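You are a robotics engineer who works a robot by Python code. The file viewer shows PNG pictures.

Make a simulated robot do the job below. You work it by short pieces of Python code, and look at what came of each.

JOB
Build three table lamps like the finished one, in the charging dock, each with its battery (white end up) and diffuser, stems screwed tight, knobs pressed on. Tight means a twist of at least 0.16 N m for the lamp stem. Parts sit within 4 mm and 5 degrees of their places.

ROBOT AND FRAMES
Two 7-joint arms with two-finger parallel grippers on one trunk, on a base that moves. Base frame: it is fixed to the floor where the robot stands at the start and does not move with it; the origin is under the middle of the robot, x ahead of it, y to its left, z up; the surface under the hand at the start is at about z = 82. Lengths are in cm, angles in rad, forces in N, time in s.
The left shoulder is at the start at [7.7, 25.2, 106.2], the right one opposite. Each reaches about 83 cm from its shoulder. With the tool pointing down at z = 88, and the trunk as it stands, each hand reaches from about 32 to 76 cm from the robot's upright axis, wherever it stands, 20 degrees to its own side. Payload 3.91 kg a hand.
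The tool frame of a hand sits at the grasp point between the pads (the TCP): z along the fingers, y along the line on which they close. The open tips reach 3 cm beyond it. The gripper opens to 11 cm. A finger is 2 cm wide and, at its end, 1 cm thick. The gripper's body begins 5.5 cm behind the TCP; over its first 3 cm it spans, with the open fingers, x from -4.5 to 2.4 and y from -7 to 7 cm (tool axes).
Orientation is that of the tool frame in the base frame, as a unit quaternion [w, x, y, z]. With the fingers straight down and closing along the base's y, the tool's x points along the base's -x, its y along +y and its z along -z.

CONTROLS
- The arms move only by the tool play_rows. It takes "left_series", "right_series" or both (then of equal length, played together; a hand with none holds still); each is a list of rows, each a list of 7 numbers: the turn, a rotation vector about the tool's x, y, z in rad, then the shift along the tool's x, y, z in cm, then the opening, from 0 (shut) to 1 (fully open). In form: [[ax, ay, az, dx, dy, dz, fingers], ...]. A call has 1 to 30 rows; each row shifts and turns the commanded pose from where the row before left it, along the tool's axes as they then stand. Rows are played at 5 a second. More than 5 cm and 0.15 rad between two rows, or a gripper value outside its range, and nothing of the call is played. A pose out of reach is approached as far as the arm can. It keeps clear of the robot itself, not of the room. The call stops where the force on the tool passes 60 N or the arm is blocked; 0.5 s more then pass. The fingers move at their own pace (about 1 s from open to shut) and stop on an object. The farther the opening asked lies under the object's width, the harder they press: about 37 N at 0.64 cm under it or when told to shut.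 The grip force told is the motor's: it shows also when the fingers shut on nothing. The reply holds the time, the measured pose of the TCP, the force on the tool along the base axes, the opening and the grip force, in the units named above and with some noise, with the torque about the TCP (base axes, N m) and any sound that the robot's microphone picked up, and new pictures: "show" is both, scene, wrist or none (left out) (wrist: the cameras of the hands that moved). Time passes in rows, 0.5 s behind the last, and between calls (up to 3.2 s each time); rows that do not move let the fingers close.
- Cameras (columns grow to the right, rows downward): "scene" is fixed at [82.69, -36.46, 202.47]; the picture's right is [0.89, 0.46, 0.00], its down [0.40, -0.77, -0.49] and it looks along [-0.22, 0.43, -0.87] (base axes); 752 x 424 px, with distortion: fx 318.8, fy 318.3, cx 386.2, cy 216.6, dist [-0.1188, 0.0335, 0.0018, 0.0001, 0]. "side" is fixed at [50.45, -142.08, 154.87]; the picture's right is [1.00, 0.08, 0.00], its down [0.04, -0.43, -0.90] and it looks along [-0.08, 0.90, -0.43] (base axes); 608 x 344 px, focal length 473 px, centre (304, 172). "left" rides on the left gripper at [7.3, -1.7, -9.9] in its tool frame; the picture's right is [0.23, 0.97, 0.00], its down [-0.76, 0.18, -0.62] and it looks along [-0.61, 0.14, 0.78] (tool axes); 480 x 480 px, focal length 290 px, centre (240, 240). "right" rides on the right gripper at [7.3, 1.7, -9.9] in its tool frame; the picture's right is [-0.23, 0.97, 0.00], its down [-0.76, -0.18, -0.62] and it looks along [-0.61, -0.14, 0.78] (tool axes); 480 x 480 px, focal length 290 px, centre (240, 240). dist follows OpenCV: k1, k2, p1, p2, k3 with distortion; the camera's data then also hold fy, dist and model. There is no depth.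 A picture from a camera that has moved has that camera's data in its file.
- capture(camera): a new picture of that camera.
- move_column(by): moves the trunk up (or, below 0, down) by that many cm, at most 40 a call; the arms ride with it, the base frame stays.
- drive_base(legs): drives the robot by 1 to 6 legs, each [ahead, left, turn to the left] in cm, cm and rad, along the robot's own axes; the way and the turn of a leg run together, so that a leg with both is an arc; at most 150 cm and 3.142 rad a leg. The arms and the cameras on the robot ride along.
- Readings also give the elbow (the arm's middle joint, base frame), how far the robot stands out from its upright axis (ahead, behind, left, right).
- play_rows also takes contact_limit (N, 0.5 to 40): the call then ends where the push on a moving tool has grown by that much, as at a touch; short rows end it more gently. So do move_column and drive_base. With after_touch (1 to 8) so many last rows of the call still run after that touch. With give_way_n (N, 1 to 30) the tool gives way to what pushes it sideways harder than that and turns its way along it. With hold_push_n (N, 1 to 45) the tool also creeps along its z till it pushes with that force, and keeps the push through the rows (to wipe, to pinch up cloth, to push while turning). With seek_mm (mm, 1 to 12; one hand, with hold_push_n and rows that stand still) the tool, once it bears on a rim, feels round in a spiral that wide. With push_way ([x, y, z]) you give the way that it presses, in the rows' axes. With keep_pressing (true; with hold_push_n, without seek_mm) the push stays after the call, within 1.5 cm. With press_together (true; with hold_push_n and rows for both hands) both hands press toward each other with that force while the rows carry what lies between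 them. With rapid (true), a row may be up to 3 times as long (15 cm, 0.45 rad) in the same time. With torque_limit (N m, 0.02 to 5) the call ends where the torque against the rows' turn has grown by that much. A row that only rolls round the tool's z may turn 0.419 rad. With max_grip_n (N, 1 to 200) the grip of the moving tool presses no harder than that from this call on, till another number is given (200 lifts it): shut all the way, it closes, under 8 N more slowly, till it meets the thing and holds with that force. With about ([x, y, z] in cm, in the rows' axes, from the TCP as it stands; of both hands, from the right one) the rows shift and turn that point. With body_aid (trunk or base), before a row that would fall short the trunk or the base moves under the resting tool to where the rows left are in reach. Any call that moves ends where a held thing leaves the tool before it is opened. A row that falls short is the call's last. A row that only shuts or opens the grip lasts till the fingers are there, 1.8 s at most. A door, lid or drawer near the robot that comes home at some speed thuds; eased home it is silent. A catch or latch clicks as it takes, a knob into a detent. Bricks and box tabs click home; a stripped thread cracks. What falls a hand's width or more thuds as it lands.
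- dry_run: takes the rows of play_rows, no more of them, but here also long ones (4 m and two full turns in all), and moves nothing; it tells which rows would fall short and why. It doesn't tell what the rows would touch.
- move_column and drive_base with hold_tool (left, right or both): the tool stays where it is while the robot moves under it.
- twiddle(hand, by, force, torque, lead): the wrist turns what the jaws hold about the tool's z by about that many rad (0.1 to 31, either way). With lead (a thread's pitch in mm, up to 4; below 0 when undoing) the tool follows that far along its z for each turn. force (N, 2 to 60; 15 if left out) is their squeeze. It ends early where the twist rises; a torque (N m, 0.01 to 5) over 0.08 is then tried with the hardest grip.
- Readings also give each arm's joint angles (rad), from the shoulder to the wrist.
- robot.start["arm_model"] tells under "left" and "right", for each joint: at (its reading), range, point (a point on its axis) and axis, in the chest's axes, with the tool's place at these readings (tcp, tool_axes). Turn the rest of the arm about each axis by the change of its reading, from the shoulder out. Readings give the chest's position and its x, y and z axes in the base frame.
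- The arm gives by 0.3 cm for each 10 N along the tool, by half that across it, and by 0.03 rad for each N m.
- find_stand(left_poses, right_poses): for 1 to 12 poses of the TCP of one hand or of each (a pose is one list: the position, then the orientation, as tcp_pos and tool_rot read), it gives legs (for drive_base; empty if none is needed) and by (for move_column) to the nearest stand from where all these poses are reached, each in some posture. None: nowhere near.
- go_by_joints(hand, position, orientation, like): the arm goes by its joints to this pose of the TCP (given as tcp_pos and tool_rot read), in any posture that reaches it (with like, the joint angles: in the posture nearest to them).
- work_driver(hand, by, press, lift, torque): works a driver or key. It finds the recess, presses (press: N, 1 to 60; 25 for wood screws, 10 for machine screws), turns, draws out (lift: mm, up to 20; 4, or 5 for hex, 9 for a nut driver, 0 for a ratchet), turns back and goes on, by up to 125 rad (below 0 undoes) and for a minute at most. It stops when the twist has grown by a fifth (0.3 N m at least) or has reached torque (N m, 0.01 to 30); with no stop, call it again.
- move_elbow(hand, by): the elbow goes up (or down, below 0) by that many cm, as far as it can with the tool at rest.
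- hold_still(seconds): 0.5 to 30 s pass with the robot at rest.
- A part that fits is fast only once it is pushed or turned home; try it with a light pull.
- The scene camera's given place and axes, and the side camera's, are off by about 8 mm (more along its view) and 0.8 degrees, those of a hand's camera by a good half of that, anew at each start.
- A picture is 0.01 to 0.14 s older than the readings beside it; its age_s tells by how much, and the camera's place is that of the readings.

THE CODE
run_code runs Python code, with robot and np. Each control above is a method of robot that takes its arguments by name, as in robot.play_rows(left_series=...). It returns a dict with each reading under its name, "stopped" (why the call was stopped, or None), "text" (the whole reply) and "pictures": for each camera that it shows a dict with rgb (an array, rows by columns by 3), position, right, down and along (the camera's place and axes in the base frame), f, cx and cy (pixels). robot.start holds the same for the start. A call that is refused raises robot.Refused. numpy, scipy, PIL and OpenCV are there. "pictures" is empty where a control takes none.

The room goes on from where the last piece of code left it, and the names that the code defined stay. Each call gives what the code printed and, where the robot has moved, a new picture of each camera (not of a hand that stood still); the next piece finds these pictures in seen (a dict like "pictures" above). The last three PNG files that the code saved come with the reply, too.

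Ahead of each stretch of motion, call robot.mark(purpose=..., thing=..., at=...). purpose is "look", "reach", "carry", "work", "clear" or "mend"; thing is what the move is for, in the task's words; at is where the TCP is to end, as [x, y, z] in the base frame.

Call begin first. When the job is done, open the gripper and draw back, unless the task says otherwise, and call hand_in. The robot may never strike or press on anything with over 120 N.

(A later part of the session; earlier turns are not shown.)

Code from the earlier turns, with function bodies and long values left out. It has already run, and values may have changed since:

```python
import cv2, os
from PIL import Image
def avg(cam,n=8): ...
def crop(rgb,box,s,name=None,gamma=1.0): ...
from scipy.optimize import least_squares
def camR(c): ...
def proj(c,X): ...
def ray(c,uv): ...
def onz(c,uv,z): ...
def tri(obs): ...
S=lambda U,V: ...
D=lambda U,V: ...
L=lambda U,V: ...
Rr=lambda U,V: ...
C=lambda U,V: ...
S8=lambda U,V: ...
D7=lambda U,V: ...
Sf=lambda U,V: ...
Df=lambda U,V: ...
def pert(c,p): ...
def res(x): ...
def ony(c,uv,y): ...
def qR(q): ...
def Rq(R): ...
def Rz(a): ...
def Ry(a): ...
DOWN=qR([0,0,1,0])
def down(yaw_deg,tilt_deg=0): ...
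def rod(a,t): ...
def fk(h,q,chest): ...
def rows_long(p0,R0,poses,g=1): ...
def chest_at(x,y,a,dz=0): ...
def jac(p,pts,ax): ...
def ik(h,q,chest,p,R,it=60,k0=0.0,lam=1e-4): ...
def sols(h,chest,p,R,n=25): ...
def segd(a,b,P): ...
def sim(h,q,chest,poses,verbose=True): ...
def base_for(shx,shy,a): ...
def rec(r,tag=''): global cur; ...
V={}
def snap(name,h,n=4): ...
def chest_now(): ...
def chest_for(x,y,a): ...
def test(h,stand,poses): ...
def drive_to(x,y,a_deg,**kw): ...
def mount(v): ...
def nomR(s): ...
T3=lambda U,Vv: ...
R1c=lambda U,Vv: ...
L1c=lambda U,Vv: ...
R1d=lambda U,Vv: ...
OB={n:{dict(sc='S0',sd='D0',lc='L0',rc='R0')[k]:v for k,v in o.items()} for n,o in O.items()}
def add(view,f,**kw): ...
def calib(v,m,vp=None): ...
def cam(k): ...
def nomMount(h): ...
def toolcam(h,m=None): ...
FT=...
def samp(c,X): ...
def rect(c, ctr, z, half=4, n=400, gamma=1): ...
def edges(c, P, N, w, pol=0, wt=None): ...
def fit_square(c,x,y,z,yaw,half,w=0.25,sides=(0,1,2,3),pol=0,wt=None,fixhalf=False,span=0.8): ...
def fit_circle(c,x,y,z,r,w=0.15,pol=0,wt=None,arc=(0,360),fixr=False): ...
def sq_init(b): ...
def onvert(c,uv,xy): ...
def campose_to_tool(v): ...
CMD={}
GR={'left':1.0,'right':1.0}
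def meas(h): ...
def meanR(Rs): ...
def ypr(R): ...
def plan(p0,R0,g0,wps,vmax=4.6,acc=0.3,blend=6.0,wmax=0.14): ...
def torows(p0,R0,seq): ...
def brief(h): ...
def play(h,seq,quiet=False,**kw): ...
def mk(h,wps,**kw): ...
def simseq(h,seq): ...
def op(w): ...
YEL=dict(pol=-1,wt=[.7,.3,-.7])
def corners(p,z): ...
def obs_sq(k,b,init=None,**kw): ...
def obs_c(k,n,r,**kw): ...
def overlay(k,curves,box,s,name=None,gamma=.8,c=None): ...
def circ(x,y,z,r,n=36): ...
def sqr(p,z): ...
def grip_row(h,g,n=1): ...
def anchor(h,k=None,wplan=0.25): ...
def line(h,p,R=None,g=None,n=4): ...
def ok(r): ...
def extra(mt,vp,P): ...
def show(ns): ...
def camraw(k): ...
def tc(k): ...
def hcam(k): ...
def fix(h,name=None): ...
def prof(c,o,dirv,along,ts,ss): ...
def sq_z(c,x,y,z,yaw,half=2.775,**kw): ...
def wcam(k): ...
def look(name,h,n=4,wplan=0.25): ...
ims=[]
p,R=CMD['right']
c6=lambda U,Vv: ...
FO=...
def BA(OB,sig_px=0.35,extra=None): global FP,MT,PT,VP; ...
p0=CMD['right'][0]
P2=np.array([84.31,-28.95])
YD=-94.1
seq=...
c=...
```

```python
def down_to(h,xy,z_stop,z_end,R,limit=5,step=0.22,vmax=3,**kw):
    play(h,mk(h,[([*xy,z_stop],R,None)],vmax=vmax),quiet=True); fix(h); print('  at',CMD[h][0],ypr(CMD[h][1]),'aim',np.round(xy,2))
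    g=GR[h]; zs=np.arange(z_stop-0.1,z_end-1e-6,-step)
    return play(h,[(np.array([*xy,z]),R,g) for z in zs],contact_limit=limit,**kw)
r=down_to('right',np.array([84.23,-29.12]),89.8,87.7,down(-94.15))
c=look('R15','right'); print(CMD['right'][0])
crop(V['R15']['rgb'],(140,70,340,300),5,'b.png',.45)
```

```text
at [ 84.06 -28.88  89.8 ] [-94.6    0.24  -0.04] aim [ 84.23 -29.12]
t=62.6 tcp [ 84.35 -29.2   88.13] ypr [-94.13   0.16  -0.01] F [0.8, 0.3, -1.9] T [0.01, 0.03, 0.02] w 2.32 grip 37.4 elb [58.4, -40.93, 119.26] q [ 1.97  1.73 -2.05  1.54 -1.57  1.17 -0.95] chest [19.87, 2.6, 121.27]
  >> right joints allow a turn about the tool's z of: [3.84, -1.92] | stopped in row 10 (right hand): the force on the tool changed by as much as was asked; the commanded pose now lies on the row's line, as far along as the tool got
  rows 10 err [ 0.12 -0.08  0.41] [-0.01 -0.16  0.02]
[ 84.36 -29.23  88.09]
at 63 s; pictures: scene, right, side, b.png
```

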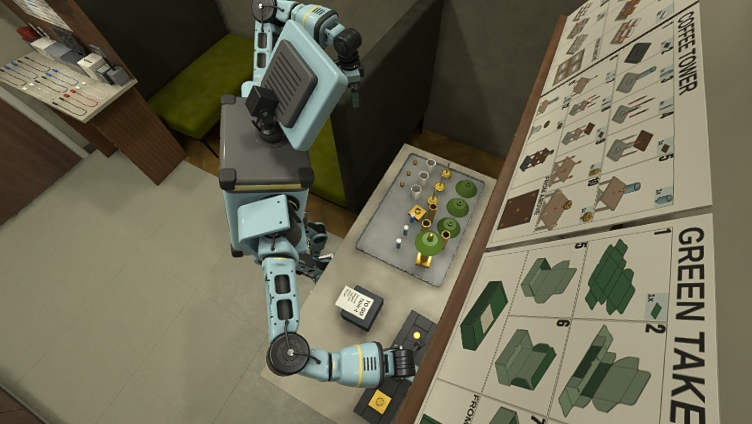

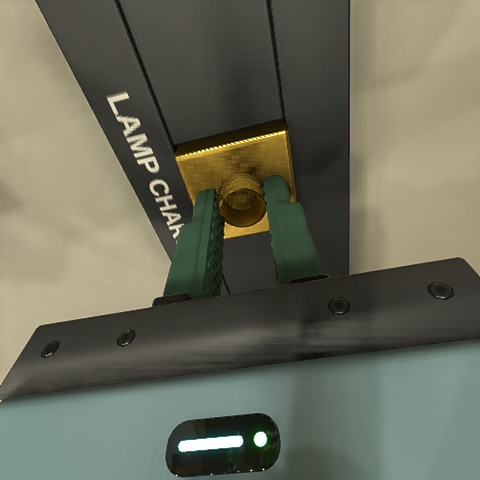

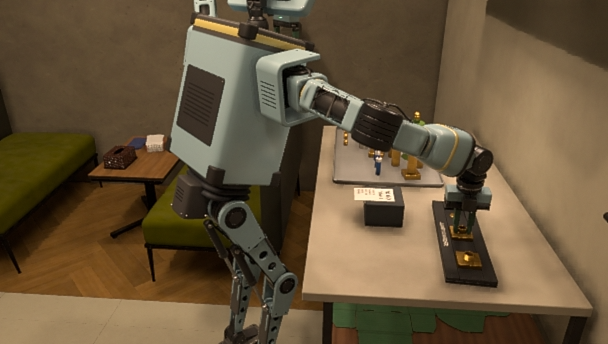

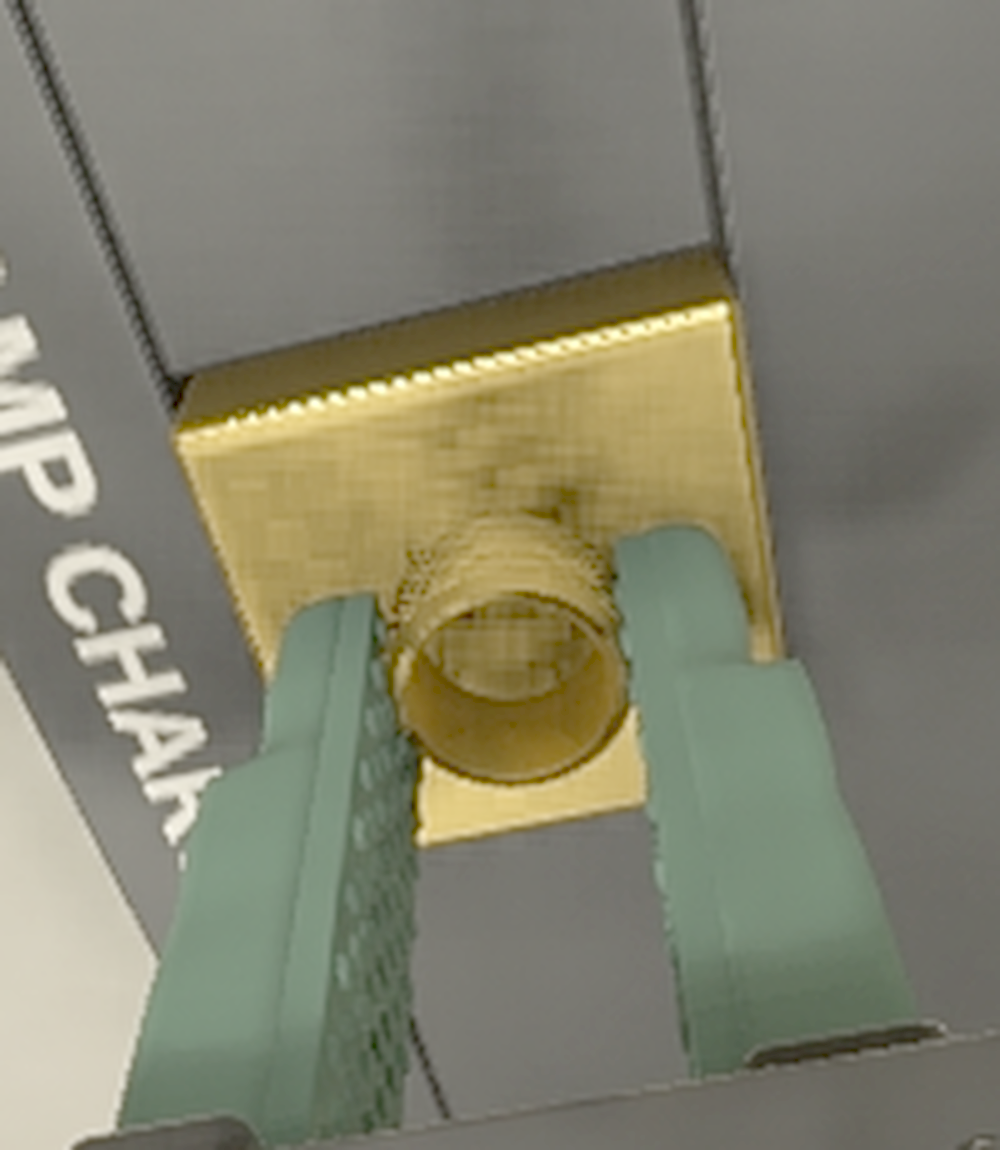

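```python
def release(h,w,up=0.0):
    p,R=CMD[h]; return [(p+[0,0,up],R,op(w))]
print('base P2',sq_z(wcam('R15'),84.3,-29,84.8,np.radians(-4)))
p0,R0=CMD['right']; BT=np.array([64.12,24.55])
robot.mark(purpose='clear',thing='lamp base',at=[84.3,-29.2,99])
play('right',release('right',3.8),quiet=True)
seq=mk('right',[([p0[0],p0[1],99],down(-94),None),([67,-7,102],None,None),([61,15,102],down(-10),None),([*BT,101],down(0),None),([*BT,95],down(0),None)],blend=[7,12,6,4])
if simseq('right',seq)>11:
    robot.mark(purpose='reach',thing='battery',at=[64.12,24.55,89.2])
    play('right',seq); snap('x','right',1); print(campose_to_tool(V['x'])[0])
    rec(robot.hold_still(seconds=0.8)); brief('right')
    c=look('R16','right'); print(campose_to_tool(V['R16'])[0],CMD['right'][0])
    p,e,_=fit_circle(c,*BT,88.58,.89,w=.3,pol=-1); print(p,e)
    overlay('R16',[circ(p[0],p[1],88.58,.89),circ(p[0],p[1],82.3,.89)],(120,60,400,310),4,'a.png',c=c)
```

```text
base P2 (array([ 84.41, -29.02,  84.84,  -3.99]), np.float64(0.0079758175150062))
  sim: rows 19 q [ 1.9   0.52 -1.78  1.66 -1.58  1.37 -1.27] elb [ 70.1  -5.1 120.2] clr 13.4 err 0.000 | every row is in reach
t=67.4 tcp [63.71 24.56 95.35] ypr [ 0.11 -0.11  0.11] F [-0.6, 0.0, -0.5] T [0.0, -0.03, 0.01] w 3.84 grip 0.2 elb [69.82, -5.12, 120.37] q [ 1.89  0.52 -1.76  1.67 -1.59  1.38 -1.26] chest [19.91, 2.59, 121.46]
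  >> right joints allow a turn about the tool's z of: [4.189, -1.745]
  rows 19 err [-0.41  0.01  0.35] [0.11 0.11 0.11]
[63.68 24.63 95.32]
t=68.2 tcp [63.71 24.51 95.34] ypr [ 0.   -0.11  0.11] F [0.7, 1.0, 0.1] T [-0.01, 0.0, 0.04] w 3.84 grip 0.0 elb [69.82, -5.12, 120.37] q [ 1.89  0.52 -1.76  1.67 -1.59  1.38 -1.26] chest [19.9, 2.58, 121.46]
[63.67 24.59 95.32] [63.69 24.55 95.33]
[63.9  24.55  0.87] 0.006261283572114196
at 68 s; pictures: scene, right, side, a.png
```

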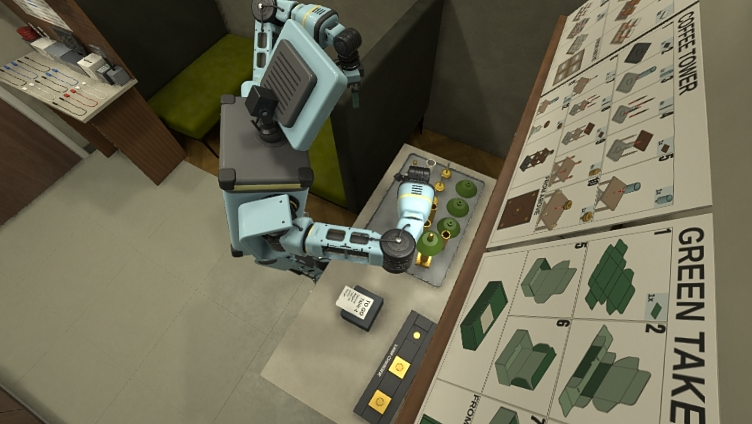

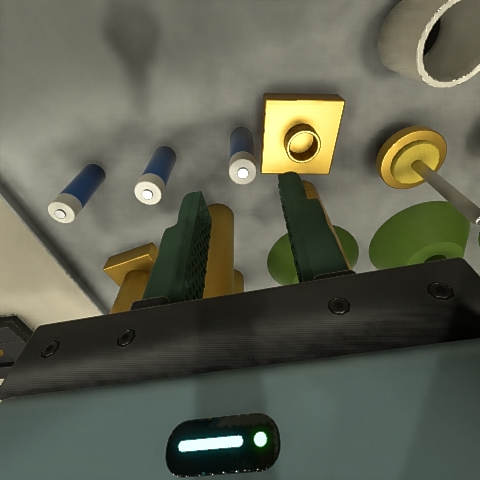

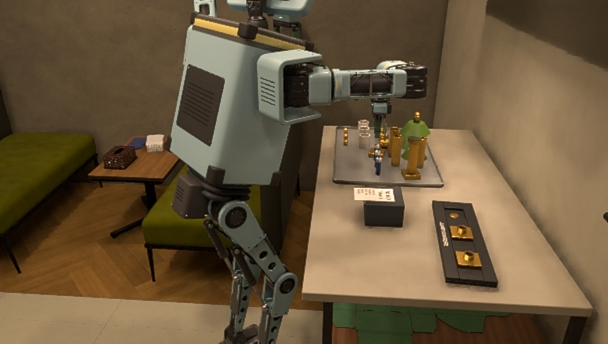

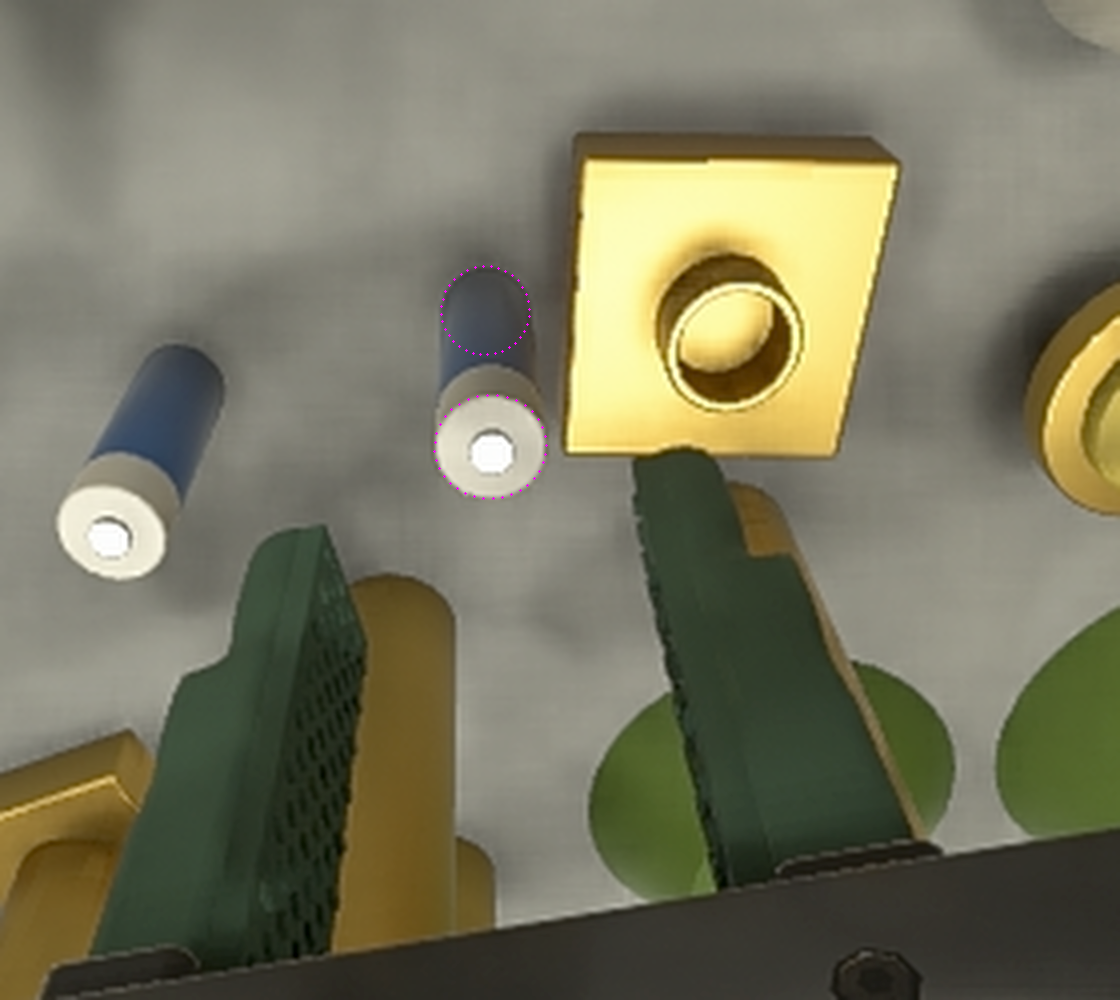

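```python
def pick(h,xy,z,R,w,n=4,force=None,limit=8):
    r=play(h,line(h,[*xy,z],R,op(w),n),contact_limit=limit)
    if not ok(r): return False
    kw={} if force is None else dict(max_grip_n=force)
    r=play(h,grip_row(h,0.0),**kw); return ok(r)
if pick('right',[63.95,24.55],89.3,down(0),3.2,force=20):
    c=look('R17','right'); print(CMD['right'][0])
    for z in (-.6,-.8): print(z,fit_circle(hcam('R17'),0,0,z,.89,w=.3,pol=-1)[:2])
    p0=CMD['right'][0]; P3=np.array([83.4,-41.4])
    seq=mk('right',[([p0[0],p0[1],103],down(0),None),([61,13,103],down(-10),None),([68,-7,103],None,None),([*P3,98],down(-94),None)],blend=[4,6,12])
    if 1.6<cur['right_gripper_width']<1.9 and simseq('right',seq)>9:
        robot.mark(purpose='carry',thing='battery',at=[83.4,-41.4,91.9])
        play('right',seq); c=look('R18','right',6); print(CMD['right'][0],ypr(CMD['right'][1]))
        print(sq_z(c,*P3,84.85,np.radians(-4.2)))
        crop(V['R18']['rgb'],(160,80,330,300),5,'a.png',.6)
```

```text
t=71.1 tcp [64.01 24.58 89.28] ypr [ 0.   -0.11  0.  ] F [0.3, -1.3, 0.9] T [0.02, 0.03, -0.01] w 3.18 grip 0.2 elb [69.66, -4.42, 116.88] q [ 1.79  0.5  -1.8   1.6  -1.67  1.29 -1.28] chest [19.9, 2.58, 121.46]
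  >> right joints allow a turn about the tool's z of: [4.363, -1.571]
  rows 4 err [ 0.06  0.03 -0.02] [0.   0.11 0.  ]
t=72.3 tcp [64.   24.58 89.28] ypr [ 0.   -0.11  0.  ] F [0.7, -0.2, -0.2] T [0.0, 0.03, -0.02] w 1.71 grip 18.6 elb [69.66, -4.42, 116.88] q [ 1.79  0.5  -1.8   1.6  -1.67  1.29 -1.28] chest [19.9, 2.59, 121.46]
  >> right joints allow a turn about the tool's z of: [4.363, -1.571]
  rows 1 err [ 0.05  0.03 -0.02] [0.   0.11 0.  ]
[64.02 24.54 89.31]
-0.6 (array([-0.07,  0.  ,  0.95]), np.float64(0.046144715168291606))
-0.8 (array([ 0.07, -0.02,  0.97]), np.float64(0.050733837766678114))
  sim: rows 21 q [ 2.08  1.95 -1.78  1.41 -1.64  1.53 -1.29] elb [ 52.7 -44.8 118.4] clr 10.9 err 0.001 | every row is in reach
t=76.9 tcp [ 83.92 -41.5   98.08] ypr [-93.81   0.     0.  ] F [0.3, 0.5, -0.6] T [-0.01, -0.05, -0.02] w 1.7 grip 17.2 elb [52.94, -44.53, 118.49] q [ 2.1   1.93 -1.8   1.39 -1.64  1.53 -1.3 ] chest [19.77, 2.56, 121.59]
  >> right joints allow a turn about the tool's z of: [4.189, -1.571]
  rows 21 err [ 0.52 -0.1   0.08] [0.   0.   0.19]
[ 83.89 -41.48  98.01] [-93.81  -0.03   0.02]
(array([ 83.45, -41.44,  84.76,  -4.48]), np.float64(0.011831649849874282))
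at 77 s; pictures: scene, right, side, a.png
```

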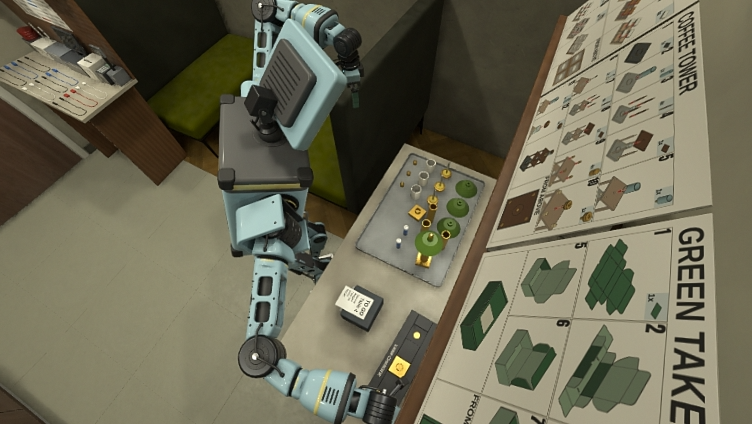

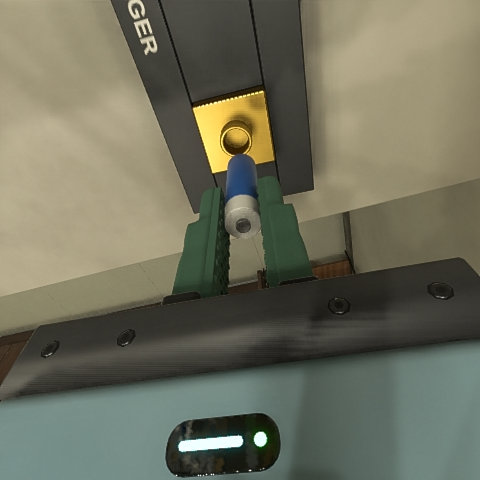

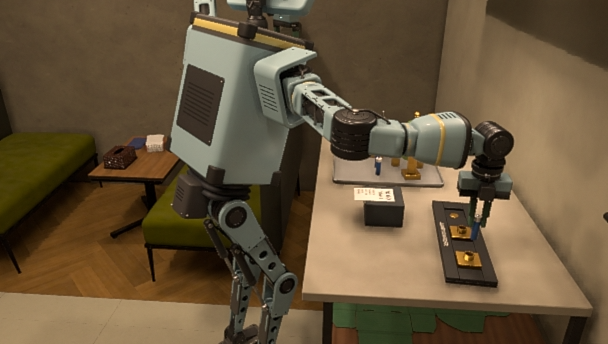

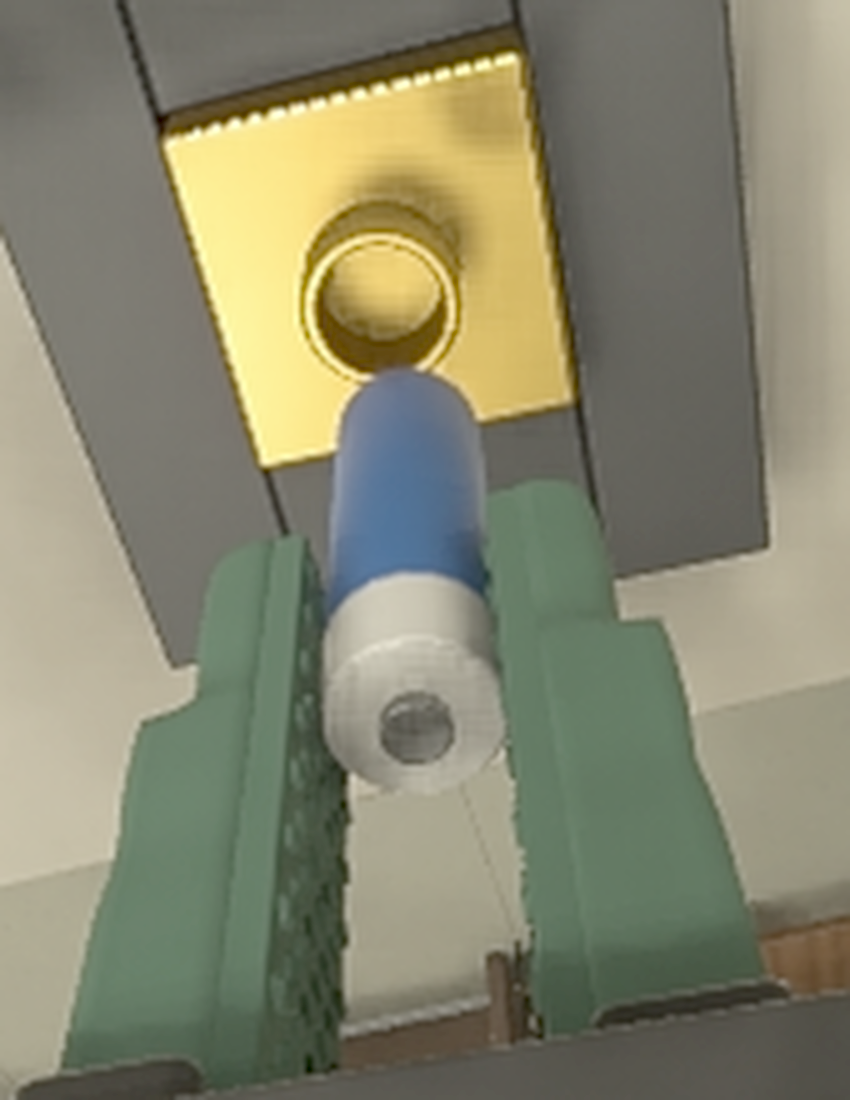

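```python
h=hcam('R18'); c=wcam('R18')
for z in (-6.9,-7.1): print('foot',z,fit_circle(h,0,0,z,.885,w=.2,arc=(95,255),fixr=True)[:2])
for z in (-.7,-.9): print('top',z,fit_circle(h,0,0,z,.9,w=.2,pol=-1,arc=(-100,100))[:2])
for z in (86.2,86.35): print('neck in',z,fit_circle(c,83.45,-41.44,z,1.0,w=.1,pol=1,arc=(-60,240))[:2],'out',fit_circle(c,83.45,-41.44,z,1.2,w=.1,pol=-1,arc=(-60,240))[:2])
print(fit_square(c,83.45,-41.44,84.85,np.radians(-4.3),2.775,**YEL)[:2])
pf=fit_circle(h,0,0,-7.0,.885,w=.2,arc=(95,255),fixr=True)[0]
a=overlay('R18',[circ(pf[0],pf[1],-7.0,.885),circ(pf[0],pf[1],-.75,.9)],(200,110,280,250),8,c=h,gamma=.6)
b=overlay('R18',[circ(83.45,-41.43,86.3,1.0),circ(83.45,-41.43,86.3,1.2)],(200,110,280,250),8,c=c,gamma=.6)
Image.fromarray(np.hstack([a,b])).save('a.png')
```

```text
foot -6.9 (array([-0.06, -0.02,  0.88]), np.float64(0.01016717481723195))
foot -7.1 (array([ 0.01, -0.03,  0.88]), np.float64(0.00993859880454151))
top -0.7 (array([ 0.  , -0.05,  0.85]), np.float64(0.012279887308522086))
top -0.9 (array([ 0.14, -0.08,  0.86]), np.float64(0.012382649437090387))
neck in 86.2 (array([ 83.48, -41.47,   1.04]), np.float64(0.008530671501782994)) out (array([ 83.47, -41.47,   1.16]), np.float64(0.005153808009710326))
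neck in 86.35 (array([ 83.5 , -41.42,   1.03]), np.float64(0.008479712592645239)) out (array([ 83.49, -41.42,   1.15]), np.float64(0.005093522583144661))
(array([ 83.46, -41.41,  -0.08,   2.76]), np.float64(0.011848801694469557))
at 77 s; pictures: a.png
```

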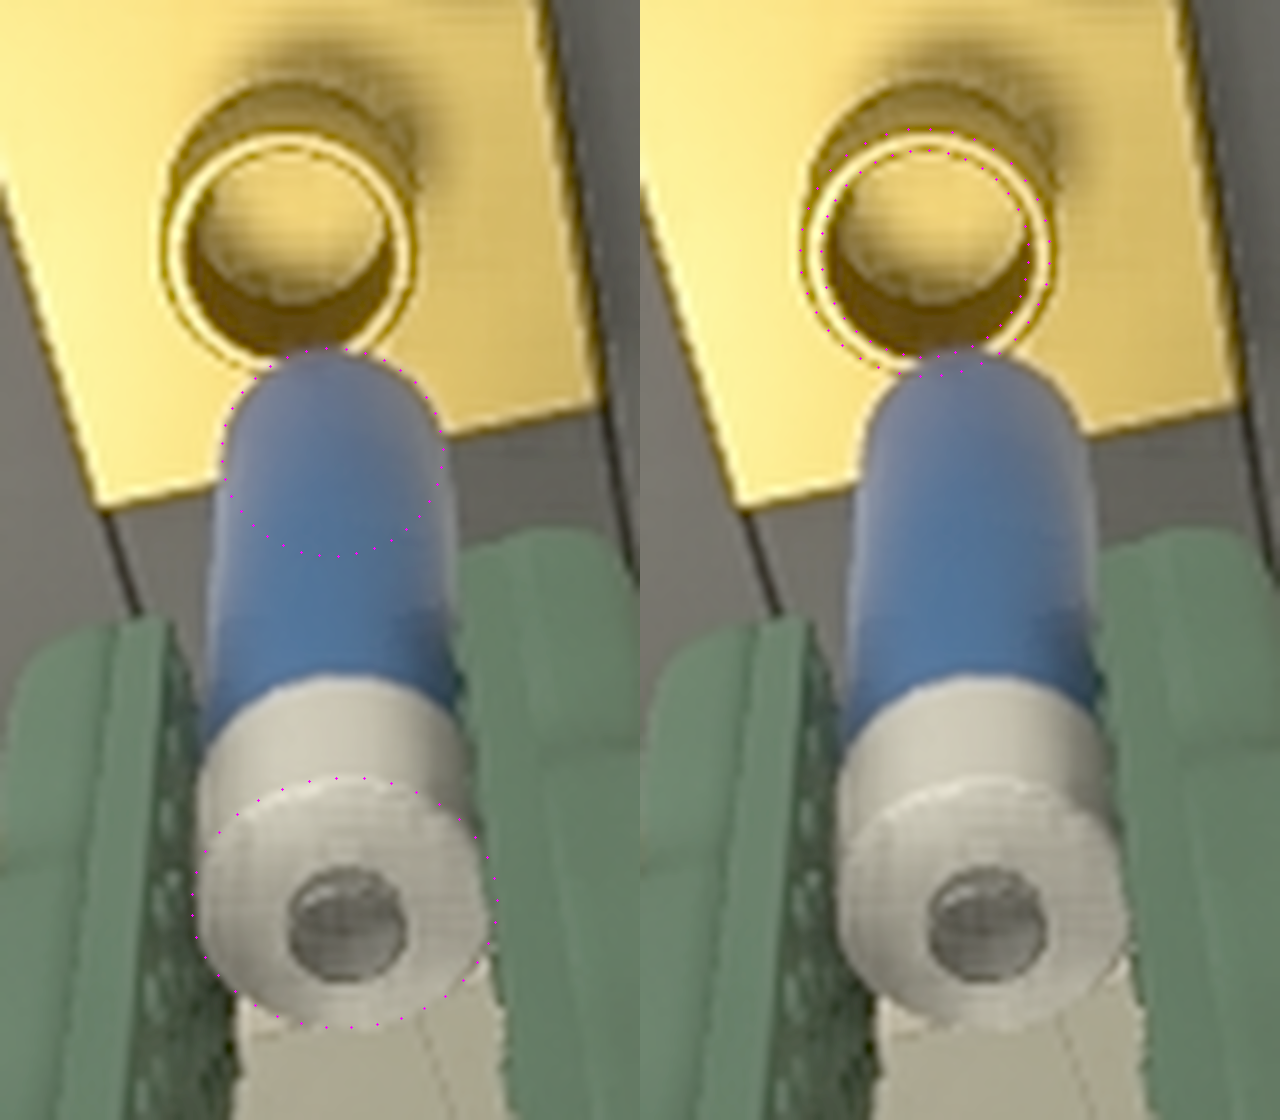

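```python
r=down_to('right',np.array([83.5,-41.46]),94.1,91.4,down(-94),limit=4,step=0.25,vmax=2)
c=look('R19','right'); print(CMD['right'][0]); print(fit_square(c,83.45,-41.44,84.85,np.radians(-4.3),2.775,sides=(0,1,2),fixhalf=True,**YEL)[:2])
crop(V['R19']['rgb'],(160,80,330,300),5,'a.png',.6)
```

```text
at [ 83.4  -41.35  94.02] [-93.82  -0.07   0.06] aim [ 83.5  -41.46]
t=80.9 tcp [ 83.39 -41.3   91.91] ypr [-94.3   -0.08   0.08] F [0.3, 0.3, -0.1] T [0.0, -0.04, -0.01] w 1.7 grip 17.5 elb [53.67, -44.57, 118.12] q [ 2.1   1.91 -1.99  1.36 -1.59  1.35 -1.3 ] chest [19.69, 2.54, 121.7]
  >> right joints allow a turn about the tool's z of: [4.189, -1.571] | stopped in row 11 (right hand): the force on the tool changed by as much as was asked; the commanded pose now lies on the row's line, as far along as the tool got
  rows 11 err [-0.11  0.16  0.41] [ 0.08  0.08 -0.3 ]
[ 83.41 -41.35  91.94]
(array([ 83.38, -41.32,  -0.08,   2.77]), np.float64(0.015823728402730275))
at 81 s; pictures: scene, right, side, a.png
```

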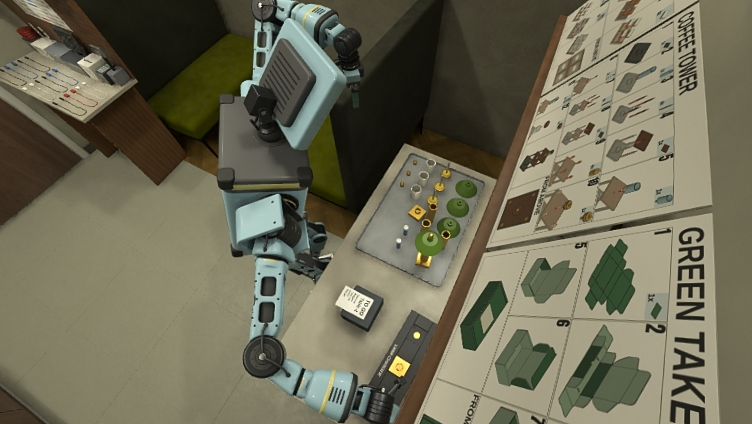

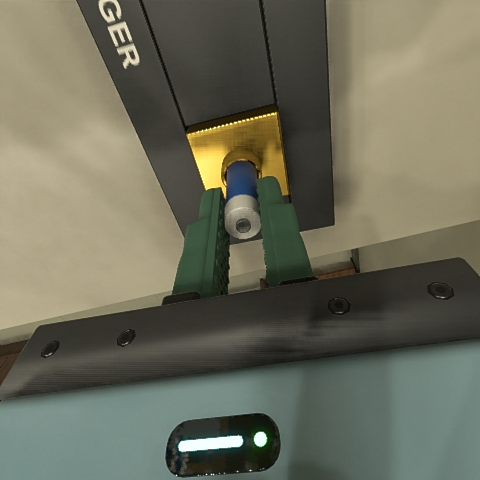

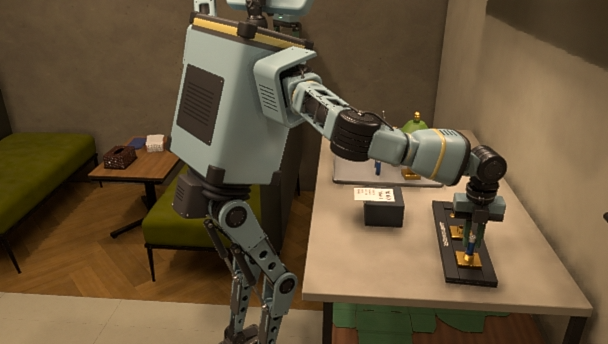

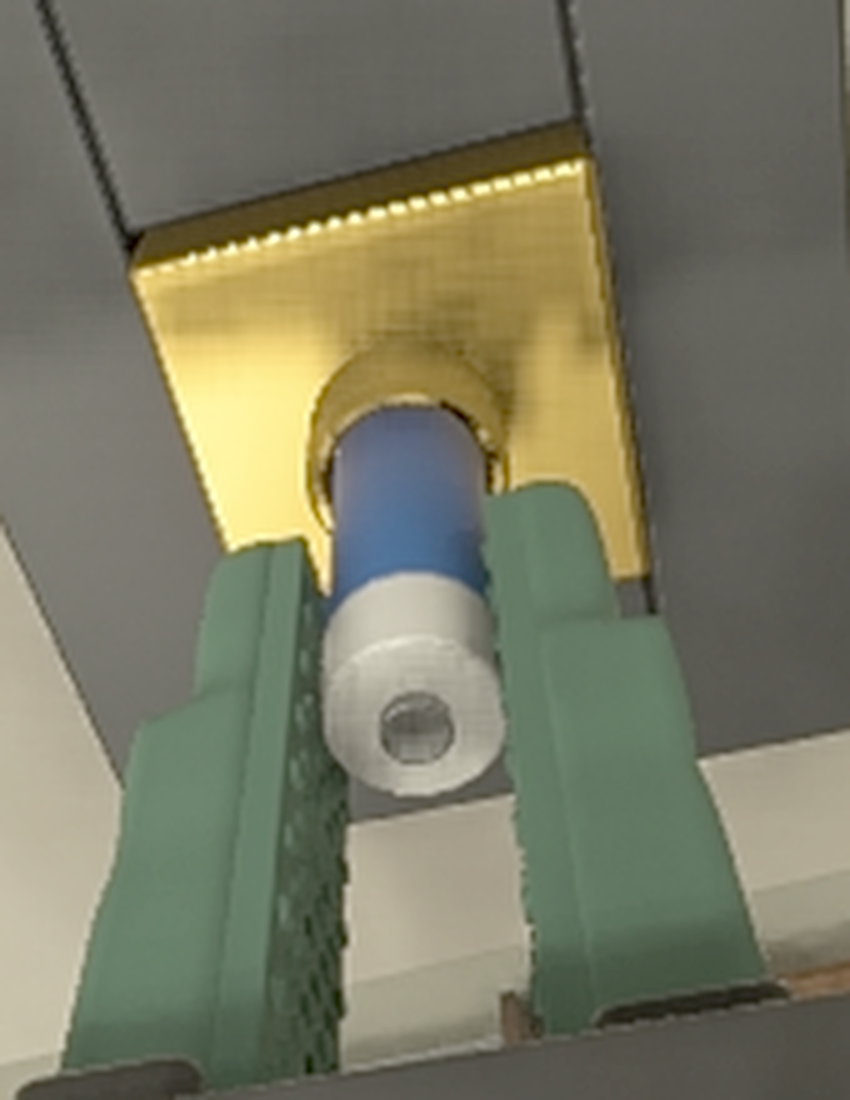

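```python
def spheres(h,q,ch):
    p,R,pts,ax=fk(h,q,ch); W=pts[5]; d=pts[4]-W; d/=np.linalg.norm(d); Sx=[]
    for t,r in [(0,4.6),(4,4.6),(7,5.2),(10,5.9),(13,6.0),(16,5.6),(20,4.6),(24,4.6)]: Sx.append((*(W+d*t),r))
    for t in (-2.5,0,2.5): Sx.append((*(pts[3]+ax[3]*t),5.8)); Sx.append((*(W+ax[5]*t*.6),4.6))
    for t in np.linspace(.2,.85,5): Sx.append((*(pts[1]+(pts[3]-pts[1])*t),5.5))
    for z in (-12,-15): Sx.append((*(p+R@[0,0,z]),4.2))
    return np.array(Sx),p,R
def handclr(p,R,P,h):
    Q=(P-p)@R; s=1 if h=='right' else -1; out=[]
    for lo,hi in [([-2.5,-7,-10.5],[2.5,7,-5.5]),([-4.6,-2.5,-11],[0,2.5,-6.2]),([2,-3.2+1.7*s,-13.5],[10,3.2+1.7*s,-8.3])]:
        out.append(np.linalg.norm(np.maximum(0,np.maximum(np.array(lo)-Q,Q-np.array(hi))),axis=1).min())
    return min(out)
LAMP=np.array([75.5,10.9]); an=np.linspace(0,2*np.pi,24,endpoint=False)
def ring(c,r,z): return np.c_[c[0]+r*np.cos(an),c[1]+r*np.sin(an),np.full(24,z)]
LP=np.vstack([ring(LAMP,r,z) for r,z in [(5.05,99.4),(3.8,101.2),(2.5,103.0),(.9,104),(.8,106.2),(2.2,96)]])
OBST={'lamp':LP}
def simseq(h,seq):
    q=np.array(cur[h+'_joint angles']); ch=chest_now(); cl=99; em=0; hc={}
    for p,R,g in seq:
        q,e=ik(h,q,ch,p,R,it=20); em=max(em,e); Sx,_,_=spheres(h,q,ch)
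        cl=min(cl,(np.linalg.norm(Sx[:,None,:3]-LP[None],axis=2)-Sx[:,3:]).min())
        for n,P in OBST.items(): hc[n]=round(min(hc.get(n,99),handclr(p,R,P,h)),1)
    t=robot.dry_run(**{h+'_series':torows(*CMD[h],seq)})['text']
    print('  sim: rows',len(seq),'q',q,'elb',fk(h,q,ch)[2][3].round(1),'arm gap %.1f'%cl,'hand gap',{k:float(v) for k,v in hc.items()},'err %.3f'%em,'|',t)
    return min(cl,*hc.values()) if t.startswith('every') else -1
snap('D19','side',2); snap('S19','scene',2)
Sx,p,R=spheres('right',cur['right_joint angles'],chest_now())
ims=[]
for k,box in [('D19',(290,80,530,280)),('S19',(200,224,440,424))]:
    c=cam(k); im=crop(c['rgb'],box,3.2,gamma=.7).copy()
    for s_ in Sx:
        u=(proj(c,s_[:3])[0]-box[:2])*3.2; rr=s_[3]*c['f']/((s_[:3]-c['position'])@c['along'])*3.2
        cv2.circle(im,(int(u[0]),int(u[1])),int(rr),(255,0,255),1)
    ims.append(im)
Image.fromarray(np.hstack(ims)).save('a.png')
```

```text
at 81 s; pictures: a.png
```

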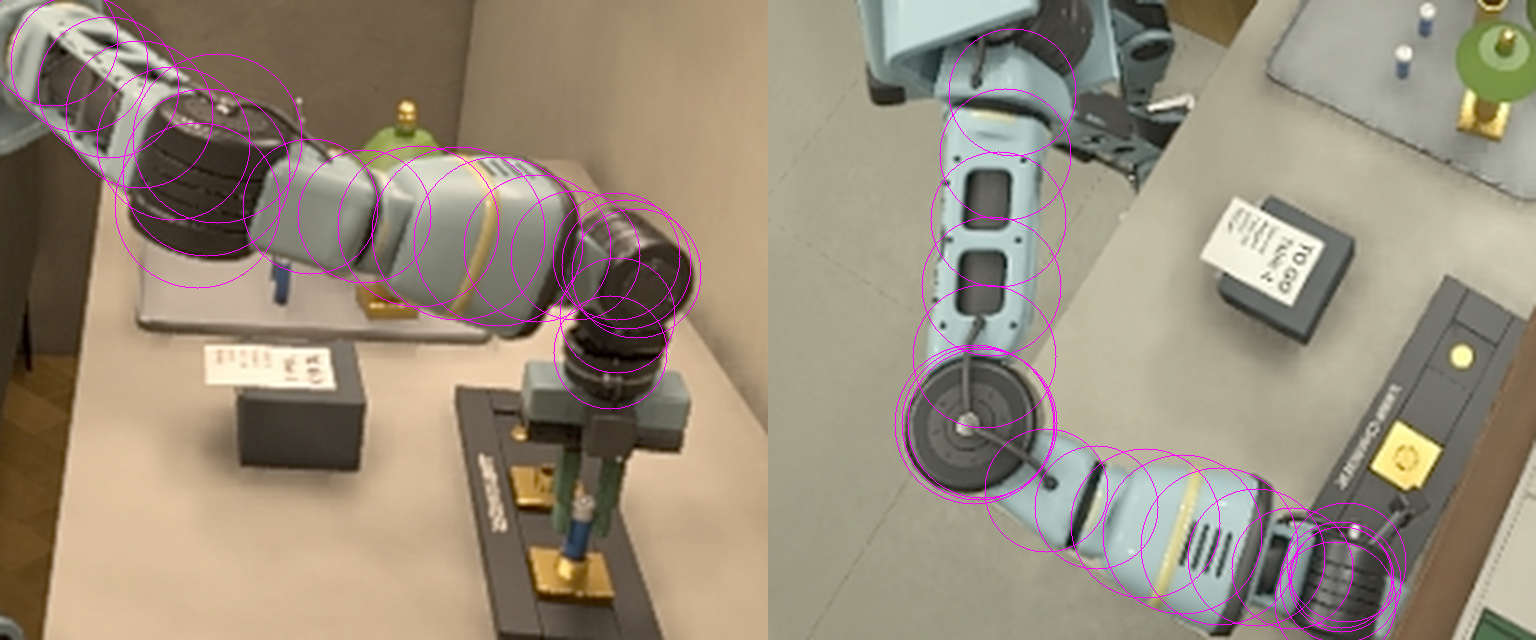

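```python
def spheres(h,q,ch):
    p,R,pts,ax=fk(h,q,ch); W=pts[5]; d=pts[4]-W; d/=np.linalg.norm(d); Sx=[]
    for t,r in [(0,4.5),(4,4.6),(7.5,6.4),(10,6.5),(13,6.2),(16,5.6),(20,4.6),(24,4.6)]: Sx.append((*(W+d*t),r))
    for t in (-2.5,0,2.5): Sx.append((*(pts[3]+ax[3]*t),5.6)); Sx.append((*(W+ax[5]*t*.6),4.5))
    for t in np.linspace(.2,.85,5): Sx.append((*(pts[1]+(pts[3]-pts[1])*t),5.3))
    for z in (-12,-15): Sx.append((*(p+R@[0,0,z]),4.2))
    return np.array(Sx),p,R
def handclr(p,R,P,h):
    Q=(P-p)@R; s=1 if h=='right' else -1; out=[]
    for lo,hi in [([-2.5,-7,-10.5],[2.5,7,-5.5]),([-4.6,-2.5,-11],[0,2.5,-6.2]),([2,-2.2+1.7*s,-13.5],[10,2.2+1.7*s,-8.8])]:
        out.append(np.linalg.norm(np.maximum(0,np.maximum(np.array(lo)-Q,Q-np.array(hi))),axis=1).min())
    return min(out)
p0,R0=CMD['right']; BT=np.array([64.05,18.08])
robot.mark(purpose='clear',thing='battery',at=[83.4,-41.4,100])
play('right',release('right',3.4),quiet=True)
seq=mk('right',[([p0[0],p0[1],101],down(-94),None),([66,-7,102],None,None),([62,10,101],down(-10),None),([*BT,100],down(0),None),([*BT,95],down(0),None)],blend=[5,12,5,4])
if simseq('right',seq)>2:
    robot.mark(purpose='reach',thing='battery',at=[64.05,18.08,89.3])
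    play('right',seq); c=look('R20','right'); print(CMD['right'][0])
    p,e,_=fit_circle(c,*BT,88.58,.89,w=.3,pol=-1); print(p,e)
    simseq('right',line('right',[p[0],p[1],89.3],down(0),None,3))
    overlay('R20',[circ(p[0],p[1],88.58,.89),circ(p[0],p[1],82.3,.89)],(120,60,400,310),3,'a.png',c=c)
```

```text
sim: rows 20 q [ 1.91  0.71 -1.81  1.88 -1.63  1.35 -1.23] elb [ 71.1 -11.1 121. ] arm gap 6.1 hand gap {'lamp': 3.7} err 0.001 | every row is in reach
t=85.8 tcp [64.   18.12 95.04] ypr [-0.23  0.34  0.11] F [0.2, -0.8, -0.3] T [0.0, 0.0, -0.02] w 3.4 grip 0.1 elb [71.16, -11.22, 120.42] q [ 1.9   0.71 -1.79  1.89 -1.64  1.37 -1.22] chest [19.65, 2.48, 121.45]
  >> right joints allow a turn about the tool's z of: [4.189, -1.745]
  rows 20 err [-0.05  0.04  0.04] [ 0.11 -0.34 -0.23]
[64.01 18.04 95.06]
[64.   18.03  0.88] 0.006181624297879829
  sim: rows 3 q [ 1.8   0.68 -1.84  1.83 -1.72  1.28 -1.23] elb [ 70.9 -10.6 117.7] arm gap 2.7 hand gap {'lamp': 3.3} err 0.000 | every row is in reach
at 86 s; pictures: scene, right, side, a.png
```

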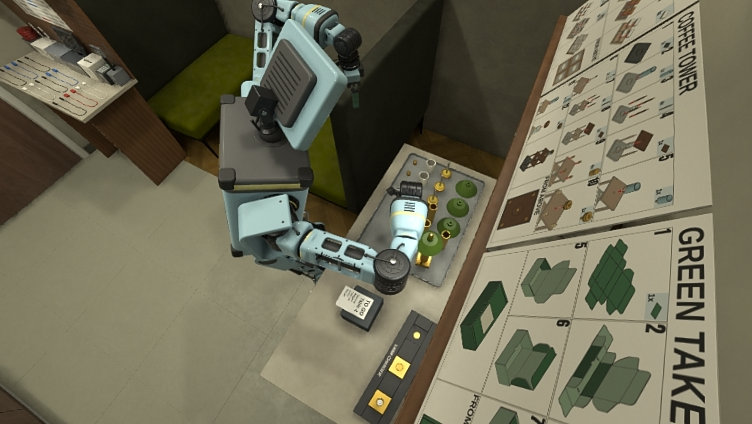

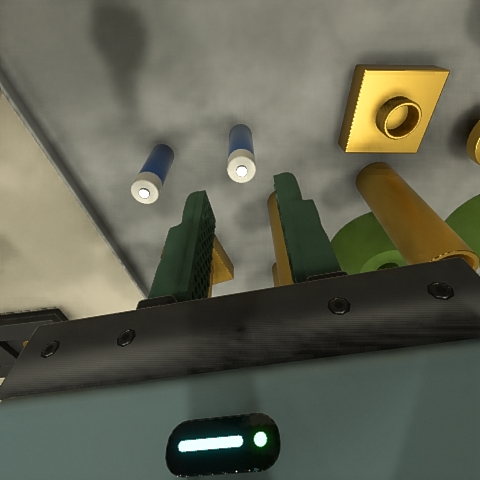

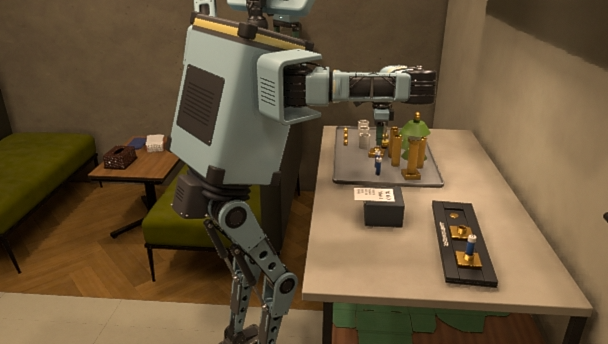

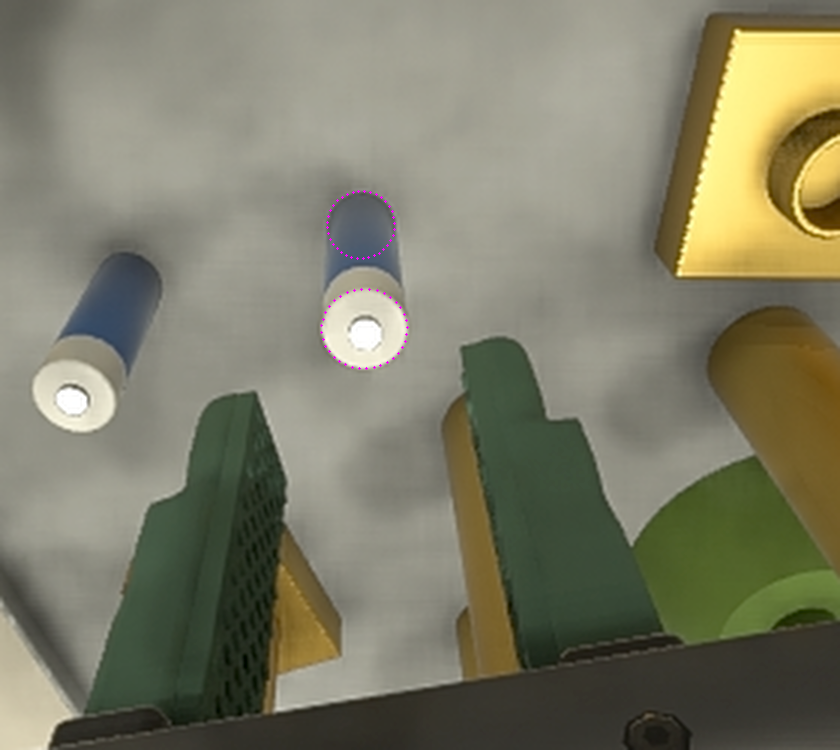

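```python
def batt_aim(k,P):
    h=hcam(k); c=wcam(k); p,R=V[k]['cmd']
    pf=fit_circle(h,0,0,-7.0,.885,w=.2,arc=(95,255),fixr=True)
    sq=fit_square(c,*P,84.85,np.radians(-4.2),2.775,w=.35,**YEL)
    nk=fit_circle(c,sq[0][0],sq[0][1],86.3,1.03,w=.1,pol=1,arc=(-60,240))
    off=R@DOWN.T@np.array([pf[0][0],pf[0][1],0]); aim=(nk[0][:2]+sq[0][:2])/2-off[:2]
    print('foot',pf[:2],'square',sq[:2],'neck',nk[:2],'aim',aim); return aim
if pick('right',[64.02,18.04],89.3,down(0),3.0):
    fix('right'); p0=CMD['right'][0]; P2=np.array([84.35,-29.0])
    seq=mk('right',[([p0[0],p0[1],103],down(0),None),([62,8,103],down(-10),None),([68,-7,103],None,None),([*P2,98],down(-94),None)],blend=[4,6,12])
    if 1.6<cur['right_gripper_width']<1.9 and simseq('right',seq)>2:
        robot.mark(purpose='carry',thing='battery',at=[84.35,-29.0,91.9])
        play('right',seq); c=look('R21','right',6); print(CMD['right'][0],ypr(CMD['right'][1]))
        aim=batt_aim('R21',P2)
        crop(V['R21']['rgb'],(160,80,330,300),4,'a.png',.6)
```

```text
t=88.6 tcp [63.98 17.92 89.41] ypr [ 0.23 -0.11 -0.11] F [0.0, -0.5, -0.2] T [-0.03, 0.0, -0.02] w 3.02 grip 0.1 elb [70.84, -10.54, 117.91] q [ 1.8   0.68 -1.85  1.83 -1.72  1.27 -1.23] chest [19.75, 2.6, 121.66]
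  >> right joints allow a turn about the tool's z of: [4.189, -1.745]
  rows 4 err [-0.04 -0.12  0.11] [-0.11  0.11  0.23]
t=89.7 tcp [63.97 17.91 89.38] ypr [ 0.23 -0.11 -0.11] F [0.0, -0.4, -0.2] T [-0.03, 0.01, -0.01] w 1.72 grip 17.9 elb [70.84, -10.54, 117.91] q [ 1.8   0.68 -1.85  1.83 -1.73  1.27 -1.23] chest [19.76, 2.6, 121.65]
  >> right joints allow a turn about the tool's z of: [4.189, -1.745]
  rows 1 err [-0.05 -0.13  0.08] [-0.11  0.11  0.23]
  sim: rows 19 q [ 2.07  1.8  -1.83  1.62 -1.62  1.5  -0.95] elb [ 56.7 -42.5 119.4] arm gap 3.4 hand gap {'lamp': 3.3} err 0.001 | every row is in reach
t=93.9 tcp [ 84.47 -29.05  97.89] ypr [-93.97  -0.25  -0.23] F [-1.0, -0.4, -0.1] T [0.02, -0.03, -0.01] w 1.72 grip 17.9 elb [57.03, -42.33, 120.06] q [ 2.02  1.79 -1.8   1.61 -1.61  1.49 -0.95] chest [19.77, 2.59, 121.67]
  >> right joints allow a turn about the tool's z of: [3.84, -1.92]
  rows 19 err [ 0.12 -0.05 -0.11] [-0.23  0.25  0.03]
[ 84.44 -28.95  97.87] [-93.95  -0.18  -0.16]
foot (array([0.08, 0.01, 0.88]), np.float64(0.017645640333676993)) square (array([ 84.2 , -28.95,  -0.07,   2.75]), np.float64(0.012698952620954884)) neck (array([ 84.23, -28.99,   1.03]), np.float64(0.006693733441131)) aim [ 84.21 -28.9 ]
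at 94 s; pictures: scene, right, side, a.png
```

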